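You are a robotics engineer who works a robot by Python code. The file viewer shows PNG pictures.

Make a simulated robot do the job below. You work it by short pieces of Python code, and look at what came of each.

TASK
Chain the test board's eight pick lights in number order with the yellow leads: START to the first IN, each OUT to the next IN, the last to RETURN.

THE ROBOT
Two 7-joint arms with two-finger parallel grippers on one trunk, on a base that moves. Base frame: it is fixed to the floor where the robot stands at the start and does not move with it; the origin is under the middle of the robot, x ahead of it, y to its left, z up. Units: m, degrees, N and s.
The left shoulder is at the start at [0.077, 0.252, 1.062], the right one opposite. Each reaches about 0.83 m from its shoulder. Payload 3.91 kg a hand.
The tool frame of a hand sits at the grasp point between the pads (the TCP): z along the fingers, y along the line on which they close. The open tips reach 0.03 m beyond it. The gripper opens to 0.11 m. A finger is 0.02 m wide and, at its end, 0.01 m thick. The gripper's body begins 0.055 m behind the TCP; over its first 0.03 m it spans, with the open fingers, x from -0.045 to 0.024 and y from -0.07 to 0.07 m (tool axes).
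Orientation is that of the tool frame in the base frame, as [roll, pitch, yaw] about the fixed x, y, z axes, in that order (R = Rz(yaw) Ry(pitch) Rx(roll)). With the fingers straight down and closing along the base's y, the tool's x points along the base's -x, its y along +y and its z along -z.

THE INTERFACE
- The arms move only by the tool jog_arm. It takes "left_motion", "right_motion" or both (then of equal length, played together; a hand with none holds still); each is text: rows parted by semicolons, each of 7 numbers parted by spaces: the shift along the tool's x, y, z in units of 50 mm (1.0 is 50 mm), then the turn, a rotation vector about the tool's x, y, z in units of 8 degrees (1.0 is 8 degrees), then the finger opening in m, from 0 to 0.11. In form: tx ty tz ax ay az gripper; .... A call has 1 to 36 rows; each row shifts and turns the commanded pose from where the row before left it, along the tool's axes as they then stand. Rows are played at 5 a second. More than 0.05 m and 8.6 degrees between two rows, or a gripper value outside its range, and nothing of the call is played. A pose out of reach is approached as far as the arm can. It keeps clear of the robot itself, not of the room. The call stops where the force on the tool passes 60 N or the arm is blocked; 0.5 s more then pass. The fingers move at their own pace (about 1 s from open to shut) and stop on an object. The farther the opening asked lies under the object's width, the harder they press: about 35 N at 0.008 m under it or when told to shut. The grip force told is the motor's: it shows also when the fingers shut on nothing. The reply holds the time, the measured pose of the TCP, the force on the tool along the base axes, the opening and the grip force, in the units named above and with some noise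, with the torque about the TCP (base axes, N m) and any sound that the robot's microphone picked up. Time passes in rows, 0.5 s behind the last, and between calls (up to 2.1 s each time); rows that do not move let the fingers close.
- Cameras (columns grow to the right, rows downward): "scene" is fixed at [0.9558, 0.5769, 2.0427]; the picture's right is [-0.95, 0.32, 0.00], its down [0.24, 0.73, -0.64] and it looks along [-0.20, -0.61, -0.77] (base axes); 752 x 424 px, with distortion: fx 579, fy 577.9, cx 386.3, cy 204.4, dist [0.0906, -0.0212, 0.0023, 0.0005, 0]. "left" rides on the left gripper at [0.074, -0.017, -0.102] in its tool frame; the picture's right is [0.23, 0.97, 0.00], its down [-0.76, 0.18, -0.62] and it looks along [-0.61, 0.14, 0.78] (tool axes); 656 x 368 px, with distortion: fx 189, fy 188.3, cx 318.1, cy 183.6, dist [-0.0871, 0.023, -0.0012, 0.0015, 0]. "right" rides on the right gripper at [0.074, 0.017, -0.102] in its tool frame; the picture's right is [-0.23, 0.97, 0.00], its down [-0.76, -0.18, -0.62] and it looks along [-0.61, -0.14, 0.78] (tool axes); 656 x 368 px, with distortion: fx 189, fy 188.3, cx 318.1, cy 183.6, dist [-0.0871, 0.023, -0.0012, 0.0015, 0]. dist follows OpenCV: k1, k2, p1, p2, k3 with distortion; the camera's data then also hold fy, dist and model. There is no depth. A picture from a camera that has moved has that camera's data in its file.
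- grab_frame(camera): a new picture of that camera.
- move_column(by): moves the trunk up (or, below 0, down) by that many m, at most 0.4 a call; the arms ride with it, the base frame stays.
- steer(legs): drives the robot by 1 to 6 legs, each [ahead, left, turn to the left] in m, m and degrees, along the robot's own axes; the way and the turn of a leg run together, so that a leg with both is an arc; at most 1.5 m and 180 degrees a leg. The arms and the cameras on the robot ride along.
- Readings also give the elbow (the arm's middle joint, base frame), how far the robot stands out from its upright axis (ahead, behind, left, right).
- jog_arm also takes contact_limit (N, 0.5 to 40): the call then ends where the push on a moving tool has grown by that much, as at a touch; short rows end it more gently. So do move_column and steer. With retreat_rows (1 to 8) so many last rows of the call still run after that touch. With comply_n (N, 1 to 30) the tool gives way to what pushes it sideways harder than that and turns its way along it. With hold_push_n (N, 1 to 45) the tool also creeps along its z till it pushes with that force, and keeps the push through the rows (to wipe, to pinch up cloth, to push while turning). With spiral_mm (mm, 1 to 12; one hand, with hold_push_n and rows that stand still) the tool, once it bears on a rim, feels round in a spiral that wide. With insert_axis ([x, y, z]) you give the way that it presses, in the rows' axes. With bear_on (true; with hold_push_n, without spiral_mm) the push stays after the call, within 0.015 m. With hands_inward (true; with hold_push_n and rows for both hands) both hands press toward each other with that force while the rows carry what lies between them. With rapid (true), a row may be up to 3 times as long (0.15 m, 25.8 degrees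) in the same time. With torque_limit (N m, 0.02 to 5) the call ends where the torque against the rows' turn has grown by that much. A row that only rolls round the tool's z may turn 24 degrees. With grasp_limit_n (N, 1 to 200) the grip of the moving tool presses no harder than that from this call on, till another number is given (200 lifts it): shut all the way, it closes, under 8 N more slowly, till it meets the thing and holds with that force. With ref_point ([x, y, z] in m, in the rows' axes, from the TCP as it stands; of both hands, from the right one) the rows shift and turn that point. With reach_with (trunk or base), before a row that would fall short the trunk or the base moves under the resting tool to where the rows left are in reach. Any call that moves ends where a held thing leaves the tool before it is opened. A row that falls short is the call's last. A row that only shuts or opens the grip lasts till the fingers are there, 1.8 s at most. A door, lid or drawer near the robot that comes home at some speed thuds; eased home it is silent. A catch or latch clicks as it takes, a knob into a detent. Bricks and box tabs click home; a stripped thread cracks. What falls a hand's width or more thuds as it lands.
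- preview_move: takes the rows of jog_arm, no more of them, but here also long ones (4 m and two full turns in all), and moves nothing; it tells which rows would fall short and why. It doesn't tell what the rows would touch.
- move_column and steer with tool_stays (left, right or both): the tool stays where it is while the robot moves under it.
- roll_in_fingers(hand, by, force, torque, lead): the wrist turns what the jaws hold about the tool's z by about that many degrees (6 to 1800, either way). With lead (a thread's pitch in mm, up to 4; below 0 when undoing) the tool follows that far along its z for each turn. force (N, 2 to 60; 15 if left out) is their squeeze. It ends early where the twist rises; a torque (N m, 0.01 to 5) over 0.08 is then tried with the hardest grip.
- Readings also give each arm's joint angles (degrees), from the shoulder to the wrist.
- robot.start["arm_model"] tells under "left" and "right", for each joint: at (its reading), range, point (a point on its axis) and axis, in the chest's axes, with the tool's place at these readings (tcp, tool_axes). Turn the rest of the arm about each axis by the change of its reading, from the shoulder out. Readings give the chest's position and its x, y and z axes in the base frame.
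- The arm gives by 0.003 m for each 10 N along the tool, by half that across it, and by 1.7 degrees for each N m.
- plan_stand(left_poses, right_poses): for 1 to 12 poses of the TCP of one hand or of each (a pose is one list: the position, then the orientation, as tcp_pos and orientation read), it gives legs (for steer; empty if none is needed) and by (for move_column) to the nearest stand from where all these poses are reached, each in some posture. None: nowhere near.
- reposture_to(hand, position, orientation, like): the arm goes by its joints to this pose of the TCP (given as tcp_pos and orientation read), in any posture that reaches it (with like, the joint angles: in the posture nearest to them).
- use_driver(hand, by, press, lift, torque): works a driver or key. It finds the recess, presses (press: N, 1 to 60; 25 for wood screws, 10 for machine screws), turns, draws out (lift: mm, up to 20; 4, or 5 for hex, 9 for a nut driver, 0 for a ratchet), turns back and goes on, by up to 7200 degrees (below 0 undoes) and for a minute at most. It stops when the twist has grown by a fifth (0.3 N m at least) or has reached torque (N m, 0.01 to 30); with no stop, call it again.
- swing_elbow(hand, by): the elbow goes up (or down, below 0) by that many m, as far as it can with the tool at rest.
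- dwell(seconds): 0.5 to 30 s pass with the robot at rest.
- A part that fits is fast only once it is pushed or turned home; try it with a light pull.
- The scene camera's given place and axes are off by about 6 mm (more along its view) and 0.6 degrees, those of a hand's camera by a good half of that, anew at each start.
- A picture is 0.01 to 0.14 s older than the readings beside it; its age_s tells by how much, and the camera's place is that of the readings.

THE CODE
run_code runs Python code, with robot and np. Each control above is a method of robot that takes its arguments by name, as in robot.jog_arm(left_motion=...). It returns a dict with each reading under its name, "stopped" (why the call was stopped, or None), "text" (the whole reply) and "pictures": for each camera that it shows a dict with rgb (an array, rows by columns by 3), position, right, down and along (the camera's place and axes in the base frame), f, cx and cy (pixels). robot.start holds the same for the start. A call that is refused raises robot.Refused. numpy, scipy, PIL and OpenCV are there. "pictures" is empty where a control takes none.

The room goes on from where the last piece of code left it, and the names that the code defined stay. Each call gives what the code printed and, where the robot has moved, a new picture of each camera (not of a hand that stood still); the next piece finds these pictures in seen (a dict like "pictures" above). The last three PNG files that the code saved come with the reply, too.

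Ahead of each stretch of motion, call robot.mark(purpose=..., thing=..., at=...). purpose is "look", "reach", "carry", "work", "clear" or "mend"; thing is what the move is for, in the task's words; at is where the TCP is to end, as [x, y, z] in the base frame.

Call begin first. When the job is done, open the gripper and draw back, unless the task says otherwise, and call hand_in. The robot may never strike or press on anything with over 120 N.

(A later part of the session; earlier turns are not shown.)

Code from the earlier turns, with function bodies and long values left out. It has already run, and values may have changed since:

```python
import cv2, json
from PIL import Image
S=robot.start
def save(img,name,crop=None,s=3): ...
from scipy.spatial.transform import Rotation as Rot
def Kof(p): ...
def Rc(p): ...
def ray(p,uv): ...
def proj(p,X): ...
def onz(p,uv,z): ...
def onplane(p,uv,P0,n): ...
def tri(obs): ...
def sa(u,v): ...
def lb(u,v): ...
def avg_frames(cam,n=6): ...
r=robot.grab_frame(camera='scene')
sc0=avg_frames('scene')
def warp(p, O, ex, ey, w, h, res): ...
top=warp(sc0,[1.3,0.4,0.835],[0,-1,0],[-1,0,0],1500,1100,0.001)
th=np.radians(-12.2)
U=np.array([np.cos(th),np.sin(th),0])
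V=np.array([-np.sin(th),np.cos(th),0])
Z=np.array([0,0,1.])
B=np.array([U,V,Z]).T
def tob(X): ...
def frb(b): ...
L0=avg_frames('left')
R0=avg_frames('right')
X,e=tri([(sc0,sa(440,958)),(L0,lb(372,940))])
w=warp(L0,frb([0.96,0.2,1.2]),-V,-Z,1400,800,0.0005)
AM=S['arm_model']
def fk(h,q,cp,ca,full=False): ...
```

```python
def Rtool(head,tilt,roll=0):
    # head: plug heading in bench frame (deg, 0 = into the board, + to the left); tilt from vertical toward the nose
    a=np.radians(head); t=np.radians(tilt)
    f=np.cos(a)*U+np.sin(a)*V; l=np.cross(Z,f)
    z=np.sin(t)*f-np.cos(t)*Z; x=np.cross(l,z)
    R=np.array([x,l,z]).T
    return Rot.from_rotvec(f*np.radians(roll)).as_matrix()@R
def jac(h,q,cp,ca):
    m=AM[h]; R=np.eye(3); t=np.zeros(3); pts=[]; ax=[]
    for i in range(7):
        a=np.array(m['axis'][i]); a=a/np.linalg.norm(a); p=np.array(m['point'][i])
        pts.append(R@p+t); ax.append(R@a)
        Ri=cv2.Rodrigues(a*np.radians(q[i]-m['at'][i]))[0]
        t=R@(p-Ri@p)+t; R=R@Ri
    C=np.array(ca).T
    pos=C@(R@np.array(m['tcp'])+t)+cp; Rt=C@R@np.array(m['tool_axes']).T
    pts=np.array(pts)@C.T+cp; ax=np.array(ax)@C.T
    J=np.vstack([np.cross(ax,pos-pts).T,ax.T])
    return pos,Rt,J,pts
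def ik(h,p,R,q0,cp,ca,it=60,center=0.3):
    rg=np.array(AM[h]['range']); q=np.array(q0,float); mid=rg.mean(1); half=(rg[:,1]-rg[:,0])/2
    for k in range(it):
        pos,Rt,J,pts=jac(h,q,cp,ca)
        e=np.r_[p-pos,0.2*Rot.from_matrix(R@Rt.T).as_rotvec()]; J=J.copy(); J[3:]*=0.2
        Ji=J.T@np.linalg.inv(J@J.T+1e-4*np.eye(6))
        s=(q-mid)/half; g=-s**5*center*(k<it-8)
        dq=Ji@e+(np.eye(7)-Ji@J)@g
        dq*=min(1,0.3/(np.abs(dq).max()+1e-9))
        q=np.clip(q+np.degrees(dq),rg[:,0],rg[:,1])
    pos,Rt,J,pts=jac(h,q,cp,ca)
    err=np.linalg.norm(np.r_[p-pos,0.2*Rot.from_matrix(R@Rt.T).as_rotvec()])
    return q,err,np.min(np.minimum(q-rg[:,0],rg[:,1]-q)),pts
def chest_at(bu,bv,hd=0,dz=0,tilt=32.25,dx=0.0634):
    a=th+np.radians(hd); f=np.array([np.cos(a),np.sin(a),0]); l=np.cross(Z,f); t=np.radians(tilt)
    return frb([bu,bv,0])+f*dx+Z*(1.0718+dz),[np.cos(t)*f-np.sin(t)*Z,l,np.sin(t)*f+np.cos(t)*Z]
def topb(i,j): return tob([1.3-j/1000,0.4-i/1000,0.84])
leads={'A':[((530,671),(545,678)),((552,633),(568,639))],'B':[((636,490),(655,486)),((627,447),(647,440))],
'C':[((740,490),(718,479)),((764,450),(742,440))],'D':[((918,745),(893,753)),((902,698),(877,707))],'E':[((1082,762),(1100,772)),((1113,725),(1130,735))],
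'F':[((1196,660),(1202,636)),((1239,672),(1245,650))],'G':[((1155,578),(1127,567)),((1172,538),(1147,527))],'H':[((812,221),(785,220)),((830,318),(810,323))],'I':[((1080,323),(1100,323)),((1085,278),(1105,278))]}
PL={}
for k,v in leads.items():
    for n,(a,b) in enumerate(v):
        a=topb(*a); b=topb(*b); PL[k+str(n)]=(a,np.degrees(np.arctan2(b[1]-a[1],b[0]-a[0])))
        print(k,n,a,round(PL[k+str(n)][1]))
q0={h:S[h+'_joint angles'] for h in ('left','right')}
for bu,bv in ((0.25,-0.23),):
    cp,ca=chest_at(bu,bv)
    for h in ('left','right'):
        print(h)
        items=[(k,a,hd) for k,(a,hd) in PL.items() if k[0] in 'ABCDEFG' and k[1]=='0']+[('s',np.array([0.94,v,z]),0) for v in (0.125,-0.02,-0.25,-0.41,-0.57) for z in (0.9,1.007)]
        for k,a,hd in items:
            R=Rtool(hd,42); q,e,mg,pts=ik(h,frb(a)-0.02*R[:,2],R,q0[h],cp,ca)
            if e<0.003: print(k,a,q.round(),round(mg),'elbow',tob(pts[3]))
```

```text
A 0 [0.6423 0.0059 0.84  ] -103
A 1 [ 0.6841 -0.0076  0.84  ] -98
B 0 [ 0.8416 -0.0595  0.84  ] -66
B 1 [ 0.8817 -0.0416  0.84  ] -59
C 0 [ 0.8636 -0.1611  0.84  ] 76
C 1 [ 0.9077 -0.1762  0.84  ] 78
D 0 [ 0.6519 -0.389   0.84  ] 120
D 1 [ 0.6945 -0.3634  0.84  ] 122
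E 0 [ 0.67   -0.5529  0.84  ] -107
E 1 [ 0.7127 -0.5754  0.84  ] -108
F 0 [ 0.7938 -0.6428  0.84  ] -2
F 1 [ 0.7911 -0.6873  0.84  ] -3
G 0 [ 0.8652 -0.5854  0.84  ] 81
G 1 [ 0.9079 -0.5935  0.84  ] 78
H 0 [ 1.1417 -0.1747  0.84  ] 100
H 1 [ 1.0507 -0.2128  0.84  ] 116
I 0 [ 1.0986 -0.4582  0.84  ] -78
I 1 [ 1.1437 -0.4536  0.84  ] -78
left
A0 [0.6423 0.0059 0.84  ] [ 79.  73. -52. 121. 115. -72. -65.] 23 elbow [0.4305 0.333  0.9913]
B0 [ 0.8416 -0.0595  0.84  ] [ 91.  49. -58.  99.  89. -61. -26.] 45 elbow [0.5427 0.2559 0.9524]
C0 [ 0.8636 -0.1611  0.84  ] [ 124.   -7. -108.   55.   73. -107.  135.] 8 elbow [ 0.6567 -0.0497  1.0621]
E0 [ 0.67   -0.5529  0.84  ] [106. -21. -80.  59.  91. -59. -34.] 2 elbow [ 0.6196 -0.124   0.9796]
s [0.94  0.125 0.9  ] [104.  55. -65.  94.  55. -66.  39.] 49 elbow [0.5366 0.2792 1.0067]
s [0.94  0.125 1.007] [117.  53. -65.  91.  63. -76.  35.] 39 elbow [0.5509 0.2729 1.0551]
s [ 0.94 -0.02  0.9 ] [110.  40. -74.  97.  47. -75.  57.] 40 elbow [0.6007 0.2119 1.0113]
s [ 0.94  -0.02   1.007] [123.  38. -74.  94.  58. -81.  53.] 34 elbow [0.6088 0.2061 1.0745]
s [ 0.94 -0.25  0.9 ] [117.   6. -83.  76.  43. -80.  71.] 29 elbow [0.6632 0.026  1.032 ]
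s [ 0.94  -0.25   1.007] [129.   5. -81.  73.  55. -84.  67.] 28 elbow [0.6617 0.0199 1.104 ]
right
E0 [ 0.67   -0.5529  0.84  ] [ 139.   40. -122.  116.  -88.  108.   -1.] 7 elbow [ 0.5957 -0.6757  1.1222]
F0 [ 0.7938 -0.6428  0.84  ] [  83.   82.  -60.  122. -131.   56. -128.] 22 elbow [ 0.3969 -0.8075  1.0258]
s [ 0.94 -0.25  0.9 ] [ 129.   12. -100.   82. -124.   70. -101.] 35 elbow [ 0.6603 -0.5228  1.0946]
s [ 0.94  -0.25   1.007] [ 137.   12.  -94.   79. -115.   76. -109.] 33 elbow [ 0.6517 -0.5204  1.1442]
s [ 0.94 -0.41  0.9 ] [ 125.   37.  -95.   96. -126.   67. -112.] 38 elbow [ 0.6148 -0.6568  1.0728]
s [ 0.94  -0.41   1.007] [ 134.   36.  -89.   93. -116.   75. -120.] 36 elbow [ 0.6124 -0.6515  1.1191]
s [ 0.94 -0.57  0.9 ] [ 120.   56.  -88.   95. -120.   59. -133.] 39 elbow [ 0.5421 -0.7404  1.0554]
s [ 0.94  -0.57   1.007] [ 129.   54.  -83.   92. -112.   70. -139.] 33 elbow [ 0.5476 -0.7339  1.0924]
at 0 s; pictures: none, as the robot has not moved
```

```python
ST=dict(S); LOG=[]
def upd(r):
    for k,v in r.items():
        if k not in ('pictures',): ST[k]=v
    LOG.append({k:v for k,v in r.items() if k!='pictures'}); return r
def pose(h):
    return np.array(ST[h+'_tcp_pos'],float),Rot.from_euler('xyz',ST[h+'_orientation'],degrees=True).as_matrix()
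def leg_to(bu,bv,hd=0):
    x,y,a=ST['robot x, y, heading']; d=frb([bu,bv,0])[:2]-[x,y]; phi=np.radians(np.degrees(th)+hd-a)
    m=np.radians(a)+phi/2; c,s=np.cos(m),np.sin(m); k=np.sinc(phi/2/np.pi)
    return [float((c*d[0]+s*d[1])/k),float((-s*d[0]+c*d[1])/k),float(np.degrees(phi))]
leg=leg_to(0.27,-0.2); print(leg)
robot.mark(purpose='reach',thing='first yellow lead',at=[float(x) for x in frb([0.797,0.072,1.034])])
r=upd(robot.steer(legs=[leg])); print(r['text'])
```

```text
[0.2501313997177692, -0.22530634656816242, -12.1]
t: 2.7
left_tcp_pos: [0.7988, -0.0935, 1.0337]
left_orientation: [-180.0, 0.0, 167.9]
left_contact_force: [-0.4, 0.2, 0.2]
left_wrist_torque: [-0.03, 0.0, 0.01]
left_finger_gap: 0.1099
left_grip_force: 0.0
left_joint angles: [126.1, 45.1, -67.2, 94.6, 95.2, -115.2, 51.2]
left_elbow: [0.6482, 0.1406, 1.0931]
right_tcp_pos: [0.4625, -0.8162, 0.991]
right_orientation: [179.9, -0.1, 167.8]
right_contact_force: [-0.3, -0.5, 0.3]
right_wrist_torque: [0.02, -0.01, 0.0]
right_finger_gap: 0.1099
right_grip_force: 0.1
right_joint angles: [76.4, 102.1, -29.3, 115.6, -75.3, 100.0, -160.4]
right_elbow: [0.16, -0.8281, 1.1203]
trunk travel left (down, up): [-0.325, 0.189]
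robot x, y, heading: [0.228, -0.2489, -12.5]
stands out: [0.579, 0.312, 0.547, 0.648]
chest position: [0.2846, -0.2599, 1.0724]
chest axes: [[0.8268, -0.1787, -0.5334], [0.211, 0.9775, -0.0005], [0.5215, -0.1121, 0.8459]]
at 3 s; pictures: scene, right, left
```

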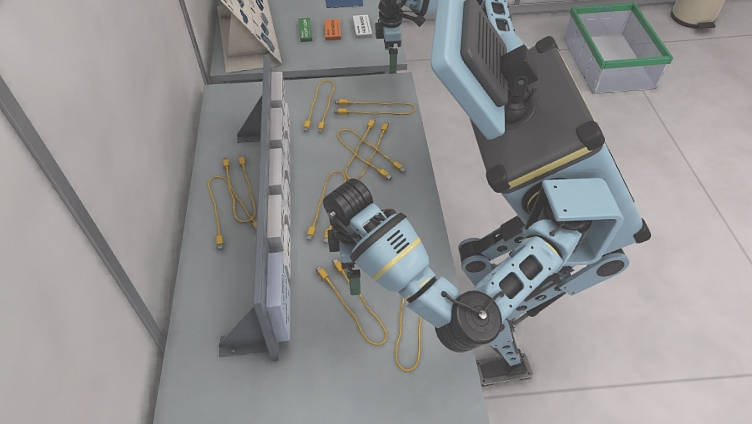

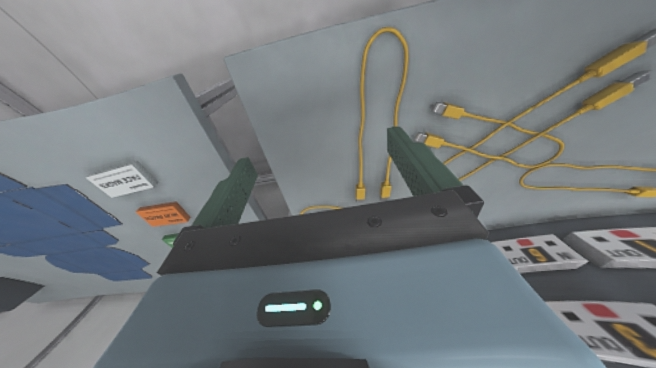

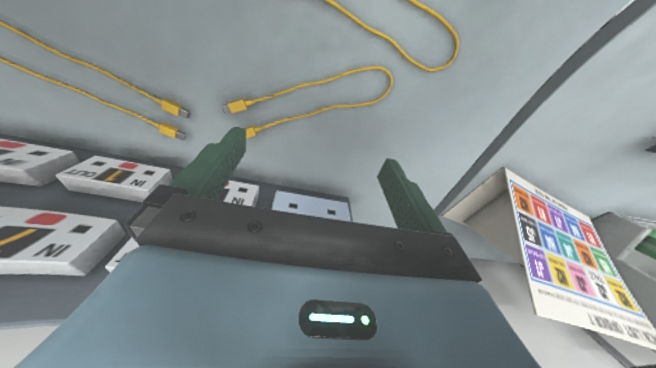

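```python
L1=avg_frames('left'); R1=avg_frames('right'); sc1=avg_frames('scene',3)
def face(p,u=0.958,v0=0.2,v1=-0.7,z0=1.1,z1=0.82,res=0.0006,name=None,step=0.05):
    w=warp(p,frb([u,v0,z0]),-V,-Z,int((v0-v1)/res),int((z0-z1)/res),res)
    for v in np.arange(np.floor(v0/step)*step,v1,-step):
        i=int(round((v0-v)/res)); cv2.line(w,(i,0),(i,8),(0,0,255),1); cv2.putText(w,'%.3g'%round(v,3),(i+2,20),0,.45,(255,0,0),1)
    for z in np.arange(np.floor(z0/step)*step,z1,-step):
        j=int(round((z0-z)/res)); cv2.line(w,(0,j),(8,j),(0,0,255),1); cv2.putText(w,'%.3f'%z,(10,j+4),0,.45,(255,0,0),1)
    if name: Image.fromarray(w).save(name)
    return w
Image.fromarray(np.vstack([face(L1),face(R1)])).save('a.png')
save(L1['rgb'],'b.png',(140,80,290,160),9)
save(R1['rgb'],'c.png',(400,10,656,170),6)
```

```text
at 3 s; pictures: a.png, b.png, c.png
```

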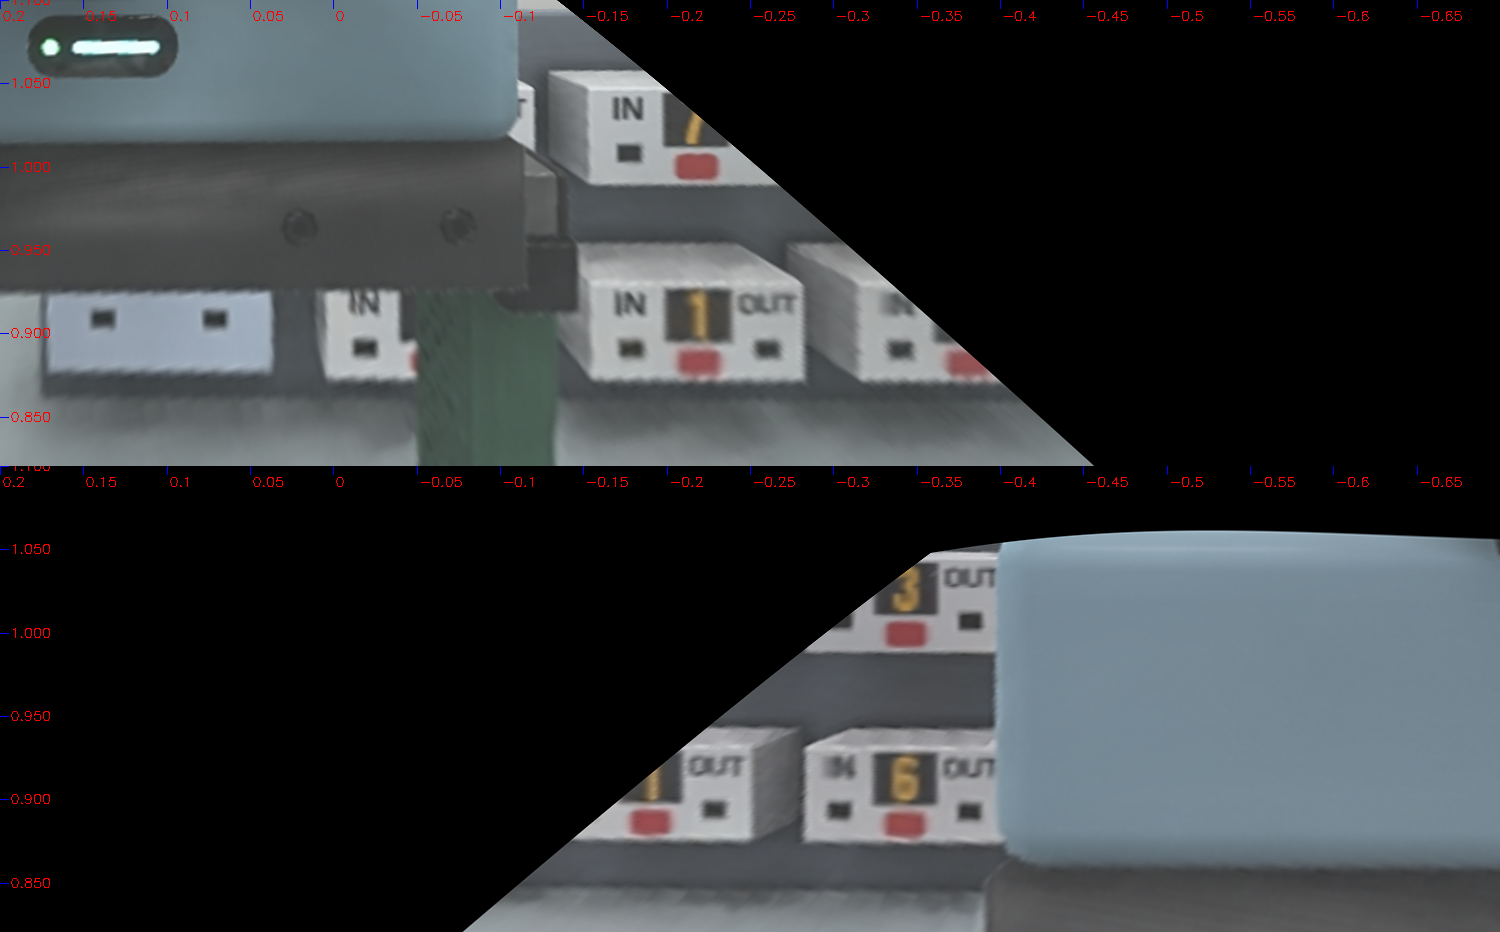

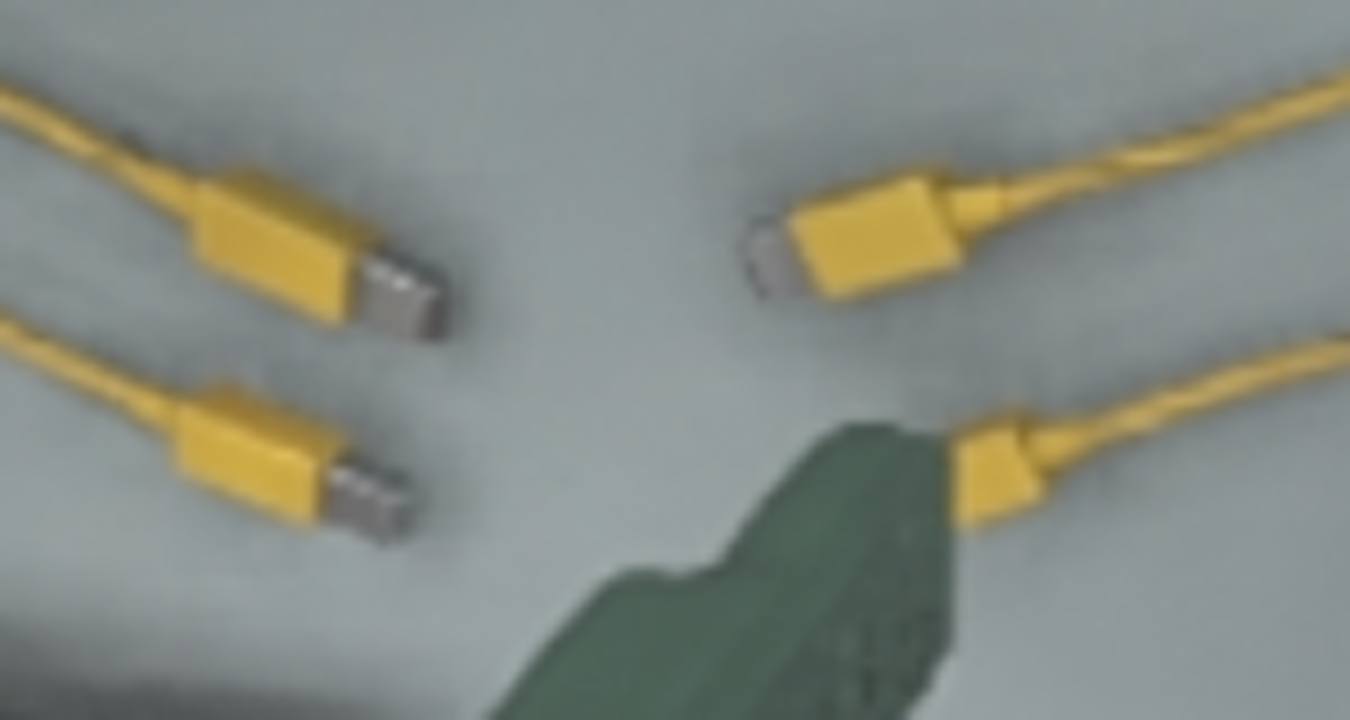

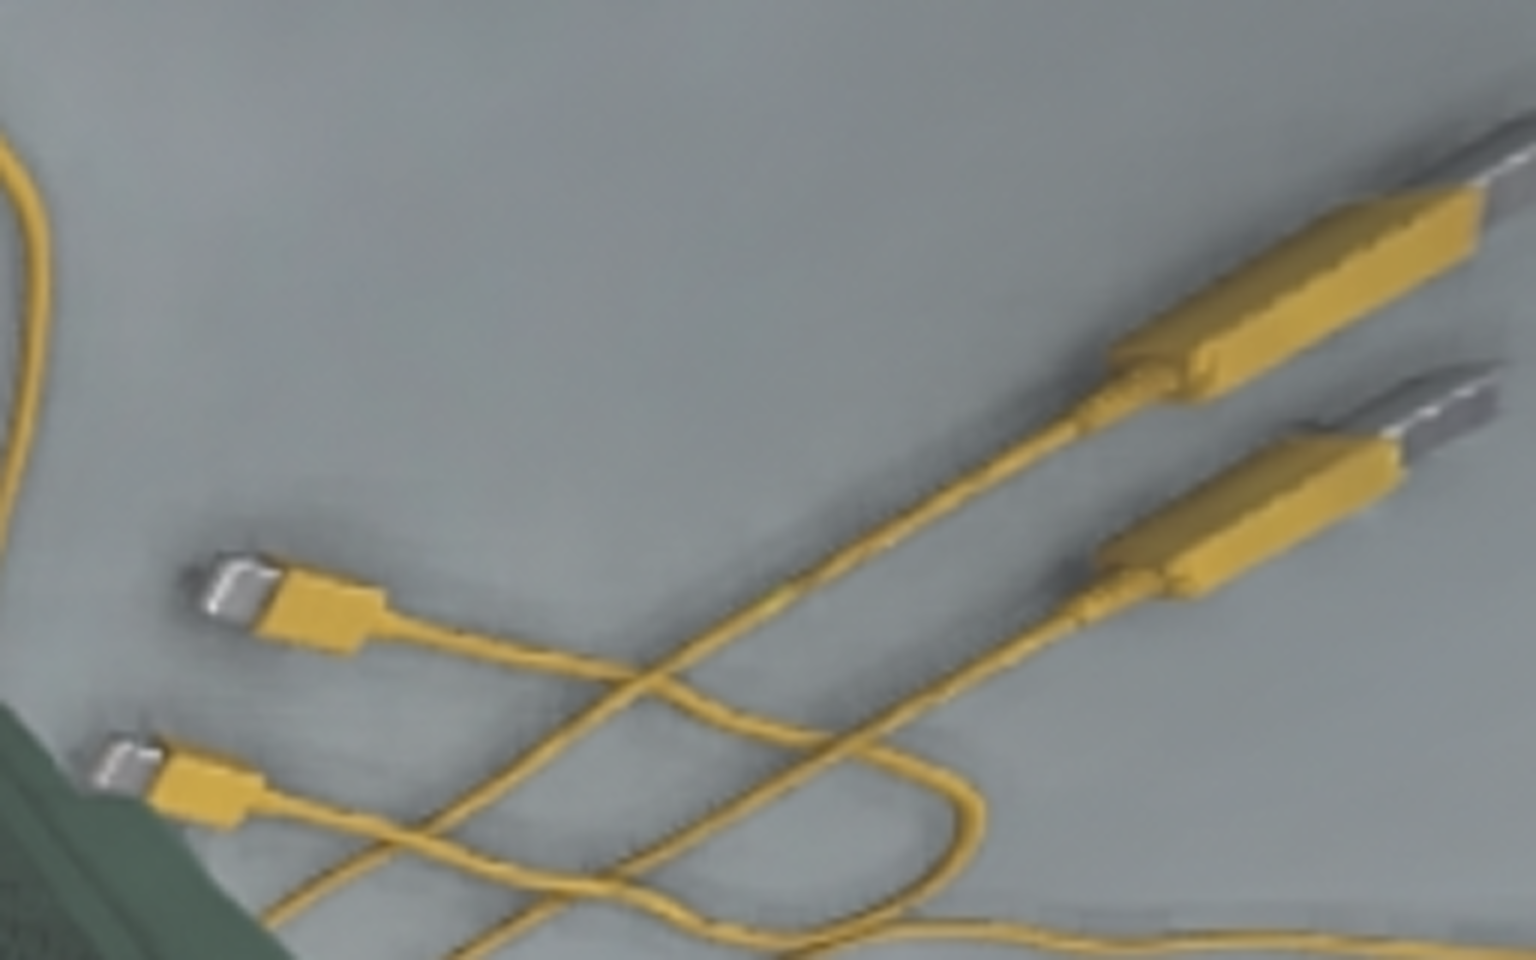

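```python
from scipy.interpolate import PchipInterpolator, CubicSpline
from scipy.spatial.transform import RotationSpline, Slerp
GRIP={'left':0.11,'right':0.11}
def dense(h,wps,start=None):
    p0,R0=pose(h) if start is None else start[:2]
    g=GRIP[h] if start is None else start[2]
    P=[p0];Rs=[R0];G=[g]
    for w in wps:
        P.append(np.array(w[0],float)); Rs.append(w[1] if w[1] is not None else Rs[-1]); G.append(w[2] if len(w)>2 and w[2] is not None else G[-1])
    P=np.array(P); rr=Rot.from_matrix(np.array(Rs))
    ang=np.degrees((rr[:-1].inv()*rr[1:]).magnitude())
    d=np.maximum(np.maximum(np.linalg.norm(np.diff(P,axis=0),axis=1)/0.04,ang/7),0.05); s=np.r_[0,np.cumsum(d)]
    t=np.linspace(0,s[-1],400)
    Pb=tob(P)
    if len(P)==2: Pd=Pb[0]+(Pb[1]-Pb[0])*(t/s[-1])[:,None]
    else: Pd=PchipInterpolator(s,Pb)(t)
    return frb(Pd),Slerp(s,rr)(np.clip(t,0,s[-1])),np.interp(t,s,G)
def sample(D,vmax=0.04,wmax=7,n=None):
    Pd,Rd,Gd=D
    c=np.maximum(np.linalg.norm(np.diff(Pd,axis=0),axis=1)/vmax,np.degrees((Rd[:-1].inv()*Rd[1:]).magnitude())/wmax)+1e-9
    c=np.r_[0,np.cumsum(c)]
    m=int(np.ceil(c[-1]+1.0)) if c[-1]>1 else 1
    if n is not None: m=max(m,n)
    w=np.ones(m)
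    if m>=3: w[0]=0.55; w[-1]=0.45
    f=np.cumsum(w)/w.sum()*c[-1]; idx=np.interp(f,c,np.arange(len(c)))
    sl=Slerp(np.arange(len(c)),Rd)
    return [(np.array([np.interp(i,np.arange(len(c)),Pd[:,k]) for k in range(3)]),sl(min(i,len(c)-1)).as_matrix(),float(np.interp(i,np.arange(len(c)),Gd))) for i in idx]
def torows(h,seq,start=None):
    p,R=pose(h) if start is None else start[:2]; rows=[]
    for p1,R1,g in seq:
        rows.append(np.r_[R.T@(p1-p)/0.05,np.degrees(Rot.from_matrix(R.T@R1).as_rotvec())/8,np.clip(g,0,0.11)]); p,R=p1,R1
    return rows
def txt(rows): return '; '.join(' '.join('%.4f'%x for x in r) for r in rows)
def path(h,wps,vmax=0.04,wmax=7,n=None,start=None): return sample(dense(h,wps,start),vmax,wmax,n)
def show(r,hs=('left','right')):
    print('t',r['t'],'stopped:',r['stopped'])
    for h in hs:
        p,R=pose(h); y=tob(R[:,1]); z=tob(R[:,2]); f=np.cross(y,[0,0,1.])
        print(h,'tcp_b',tob(p),'head %.1f tilt %.1f roll %.1f'%(np.degrees(np.arctan2(f[1],f[0])),np.degrees(np.arctan2(z@f/np.linalg.norm(f),-z[2])),np.degrees(np.arcsin(y[2]))),
          'F_b',tob(ST[h+'_contact_force']).round(1),'T_b',tob(ST[h+'_wrist_torque']).round(2),'gap',ST[h+'_finger_gap'],'grip',ST[h+'_grip_force'],'q',ST[h+'_joint angles'],'elb',tob(ST[h+'_elbow']).round(3))
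    known=('t:','left_','right_','trunk','robot x','stands','chest')
    ex=[l for l in r['text'].split('\n') if not l.startswith(known)]
    if ex: print('\n'.join(ex))
def jog(seqs,**kw):
    n=max(len(s) for s in seqs.values()); rows={}
    for h,s in seqs.items():
        s=list(s)+[s[-1]]*(n-len(s)); rows[h]=torows(h,s)
    for i in range(0,n,36):
        r=upd(robot.jog_arm(**{h+'_motion':txt(rw[i:i+36]) for h,rw in rows.items()},**kw))
        for h in rows: GRIP[h]=float(rows[h][min(i+35,n-1)][6])
        if r['stopped']: break
    show(r,list(seqs)); return r
def prev(seqs):
    n=max(len(s) for s in seqs.values())
    r=robot.preview_move(**{h+'_motion':txt(torows(h,list(s)+[s[-1]]*(n-len(s)))[:36]) for h,s in seqs.items()}); print(n,'rows:',r['text']); return r
def mark(purpose,thing,p): robot.mark(purpose=purpose,thing=thing,at=[round(float(x),4) for x in p])
seq=path('left',[(frb([0.79,0.07,0.995]),Rtool(-22,36),0.07)])
prev({'left':seq})
# triangulate a few things seen in two places
def fpx(p,i,j,u=0.958,v0=0.2,z0=1.1,res=0.0006): return proj(p,frb([u,v0-i*res,z0-j*res]))
print(tob(tri([(L1,fpx(L1,767,349)),(R1,fpx(R1,714,809-466))])[0]))
print(tob(tri([(L1,fpx(L1,901,349)),(R1,fpx(R1,839,810-466))])[0]))
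print(tob(tri([(L1,fpx(L1,215,319)),(L0,lb(453,1018))])[0]))
print(tob(tri([(L1,fpx(L1,365,348)),(L0,lb(299,958))])[0]))
def lc(u,v,x0,y0,s): return (x0+(u+.5)/s-.5,y0+(v+.5)/s-.5)
print(tob(tri([(L1,lc(875,238,140,80,9)),(L0,lb(272,748))])[0]),tob(tri([(L1,lc(875,238,140,80,9)),(sc0,sa(635,903))])[0]))
```

```text
8 rows: every row is in reach
[ 0.9454 -0.2437  0.9018]
[ 0.944  -0.3179  0.9026]
[0.9478 0.0703 0.9182]
[ 0.9472 -0.0155  0.9024]
[ 0.8314 -0.0392  0.8493] [ 0.837  -0.0452  0.8462]
at 3 s; pictures: scene
```

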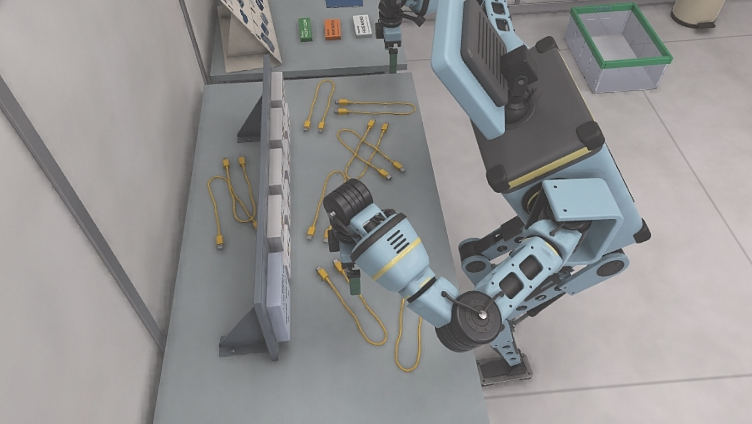

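```python
mark('reach','first yellow lead',seq[-1][0])
r=jog({'left':seq})
L2=avg_frames('left')
face(L2,0.946,name='a.png')
save(L2['rgb'][::-1,::-1],'b.png',None,2.4)
```

```text
t 4.7 stopped: None
left tcp_b [0.7889 0.0682 0.9965] head -22.0 tilt 36.0 roll 0.2 F_b [-0.3  0.5 -0.2] T_b [-0.01  0.02 -0.05] gap 0.0699 grip 0.1 q [119.1, 66.0, -68.7, 124.7, 77.7, -76.9, 37.1] elb [0.512 0.35  1.058]
left joints allow a turn about the tool's z of: [210.0, -130.0]
at 5 s; pictures: scene, left, a.png, b.png
```

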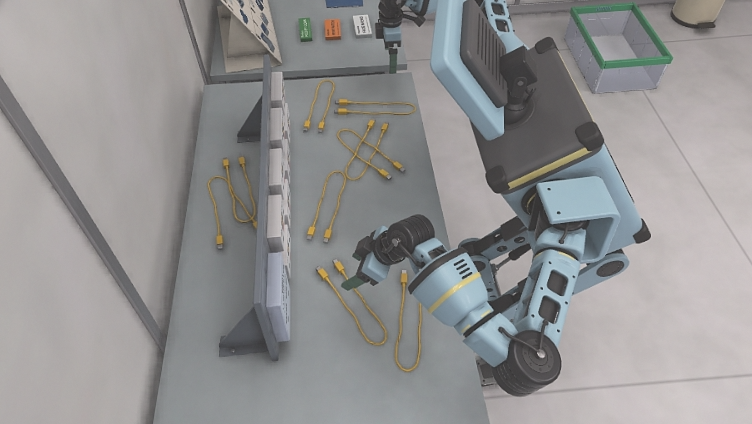

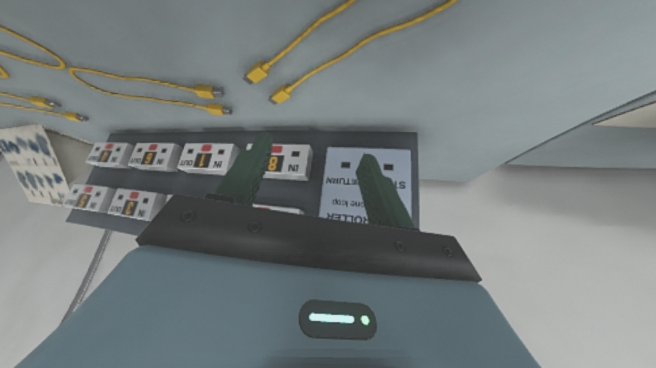

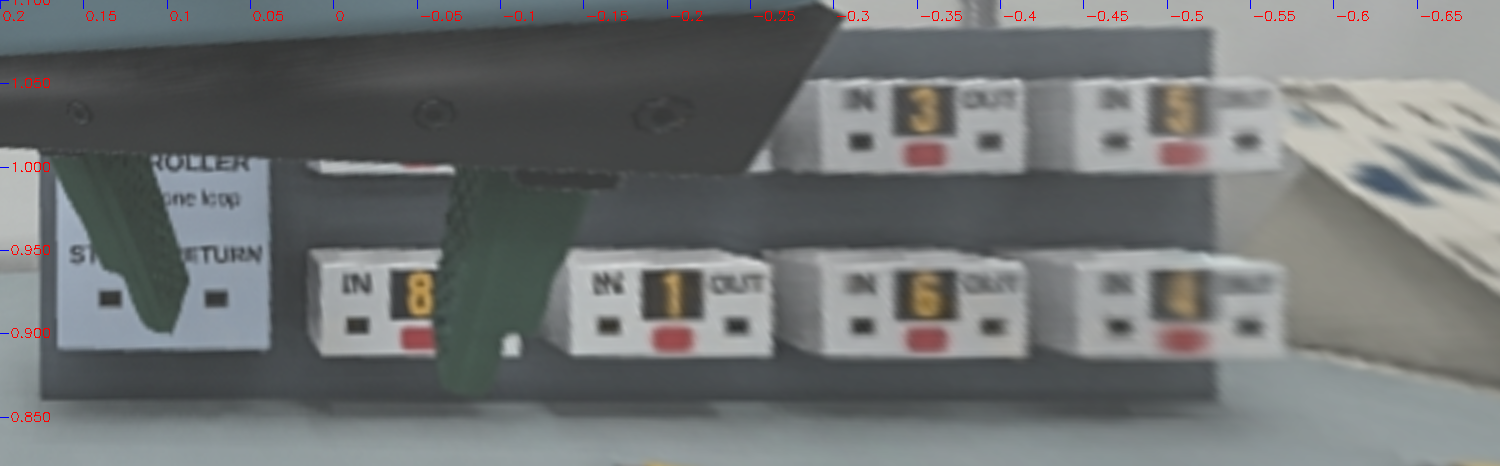

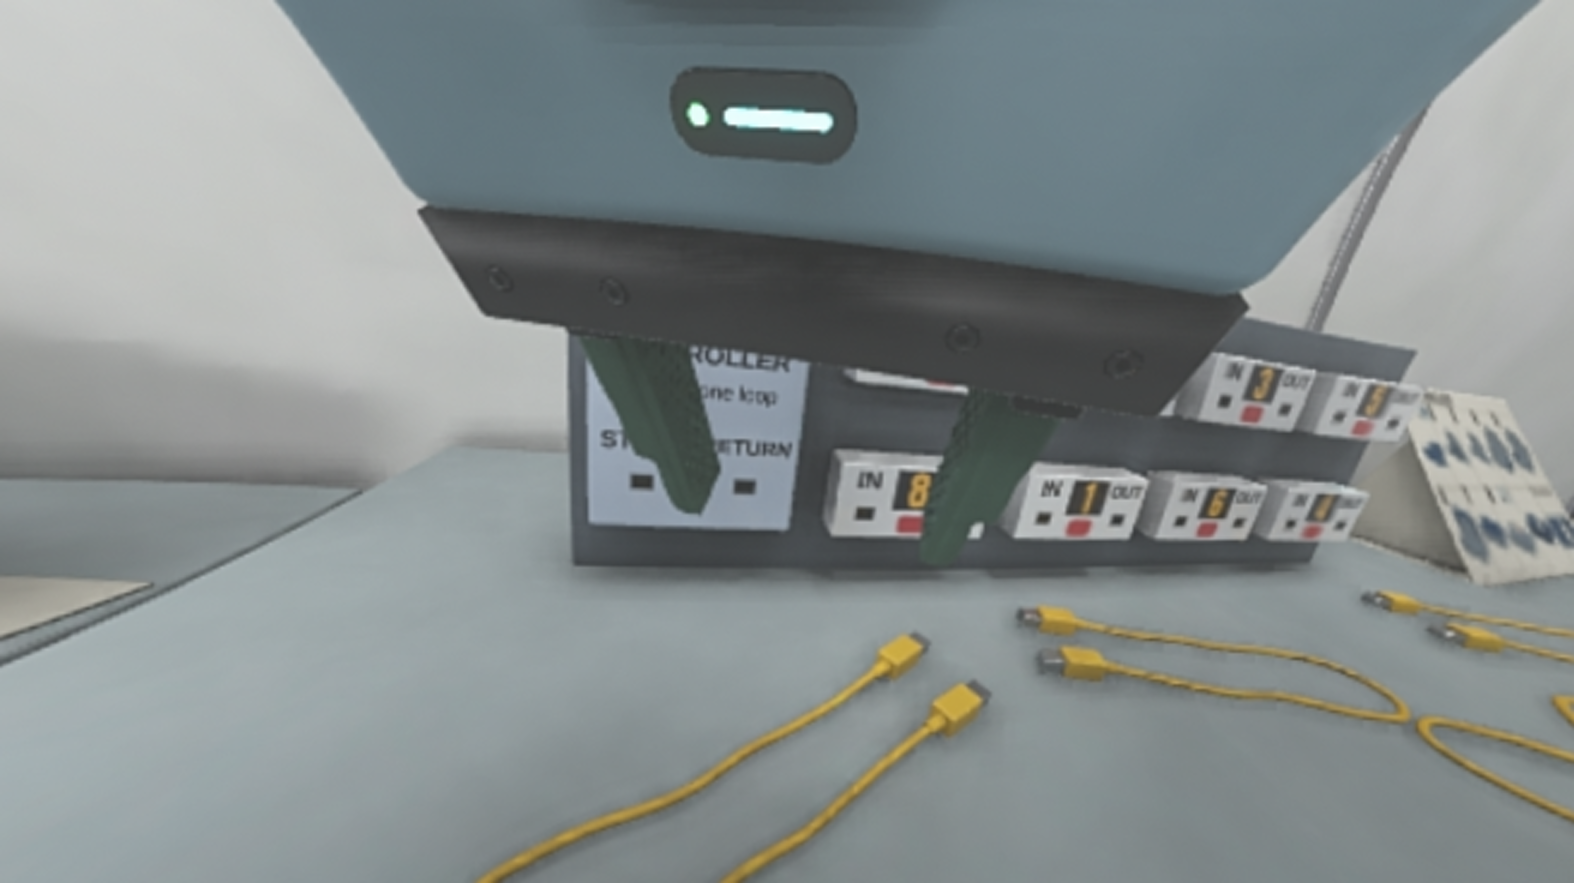

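```python
CAL={c:np.zeros(6) for c in ('left','right','scene')}
def cor(p,cam,cal=None):
    c=CAL[cam] if cal is None else cal
    R=Rc(p); q=dict(p); R2=R@cv2.Rodrigues(np.array(c[3:],float))[0]
    q['position']=np.array(p['position'])+R@c[:3]; q['right'],q['down'],q['along']=R2.T; return q
GRID=np.array([0.946,0.0,-0.015,0.1515,0.077,0.904,0.111,0.134,0.070,0.920,0.946]) # u0,slope,v0,pitch,dOut,z0,dz,vS,vR,zS,uS
MOD={8:(0,0),1:(1,0),6:(2,0),4:(3,0),2:(0,1),7:(1,1),3:(2,1),5:(3,1)}
SOCK=['START','RETURN']+['%d%s'%(n,s) for n in range(1,9) for s in ('IN','OUT')]
def sock(name,G=None):
    G=GRID if G is None else G
    if name in ('START','RETURN'): v=G[7] if name=='START' else G[8]; return np.array([G[10]+G[1]*v,v,G[9]])
    c,r=MOD[int(name[0])]; v=G[2]-c*G[3]-(G[4] if name[1:]=='OUT' else 0)
    return np.array([G[0]+G[1]*v,v,G[5]+r*G[6]])
def find_sock(p,cam,name,dbg=None,win=0.017):
    q=cor(p,cam); c=sock(name); res=0.0004
    uv=proj(q,frb(c)); 
    if ((frb(c)-q['position'])@q['along'])<0.02 or not(5<uv[0]<650 and 5<uv[1]<363): return None
    for it in range(2):
        n=int(2*win/res); w=warp(q,frb(c+[0,win,win*0.85]),-V,-Z,n,int(n*0.85),res)
        g=w.astype(float).mean(2); bg=np.percentile(g,75); lo=np.percentile(g,3)
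        if bg-lo<45 or bg<115: return None
        m=(g<(bg+lo)/2).astype(np.uint8); k,lab,st,ce=cv2.connectedComponentsWithStats(m)
        if k<2: return None
        i=1+np.argmin(np.linalg.norm(ce[1:]-[n/2,n*0.425],axis=1)); x,y,ww,hh,a=st[i]
        if x==0 or y==0 or x+ww==n or y+hh==m.shape[0] or not(70e-6<a*res*res<200e-6): return None
        c=c+[0,win-ce[i][0]*res,win*0.85-ce[i][1]*res]; win=0.0135
    if dbg is not None: dbg.append((name,w,ww*res,hh*res,a*res*res))
    return proj(q,frb(c))
OBS=[]  # (picture, cam, name, uv)
def add_obs(p,cam,names=None,skip=()):
    got=[];dbg=[]
    for n in (names or SOCK):
        if n in skip: continue
        uv=find_sock(p,cam,n,dbg)
        if uv is not None: OBS.append((p,cam,n,uv)); got.append(n)
    return got,dbg
for p,c in ((L0,'left'),(L1,'left'),(L2,'left'),(R1,'right')):
    got,dbg=add_obs(p,c); print(got,[(round(d[2]*1e3,1),round(d[3]*1e3,1)) for d in dbg])
save(sc1['rgb'],'a.png',(300,160,420,310),7)
save(seen['scene']['rgb'],'b.png',(320,200,470,320),8)
save(L2['rgb'][::-1,::-1],'c.png',(340,240,480,310),10)
```

```text
['RETURN', '8IN', '8OUT'] [(np.float64(13.6), np.float64(9.6)), (np.float64(13.6), np.float64(10.0)), (np.float64(15.2), np.float64(9.6))]
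['START', 'RETURN', '1IN', '1OUT', '6IN', '7IN', '8IN'] [(np.float64(13.6), np.float64(9.6)), (np.float64(13.2), np.float64(10.0)), (np.float64(14.4), np.float64(10.0)), (np.float64(14.4), np.float64(10.0)), (np.float64(14.4), np.float64(10.0)), (np.float64(14.0), np.float64(10.0)), (np.float64(13.6), np.float64(10.0))]
['START', 'RETURN', '1IN', '1OUT', '3IN', '3OUT', '4IN', '4OUT', '5IN', '5OUT', '6IN', '6OUT', '8IN'] [(np.float64(13.6), np.float64(9.6)), (np.float64(14.0), np.float64(9.6)), (np.float64(13.6), np.float64(10.0)), (np.float64(13.2), np.float64(9.6)), (np.float64(14.0), np.float64(10.4)), (np.float64(14.0), np.float64(10.0)), (np.float64(14.8), np.float64(10.0)), (np.float64(15.2), np.float64(10.0)), (np.float64(15.6), np.float64(10.0)), (np.float64(15.6), np.float64(10.0)), (np.float64(13.2), np.float64(9.6)), (np.float64(13.6), np.float64(10.0)), (np.float64(13.2), np.float64(9.6))]
['1OUT', '3OUT', '6IN', '6OUT'] [(np.float64(13.2), np.float64(9.6)), (np.float64(14.0), np.float64(10.4)), (np.float64(13.6), np.float64(10.0)), (np.float64(13.2), np.float64(10.0))]
at 5 s; pictures: a.png, b.png, c.png
```

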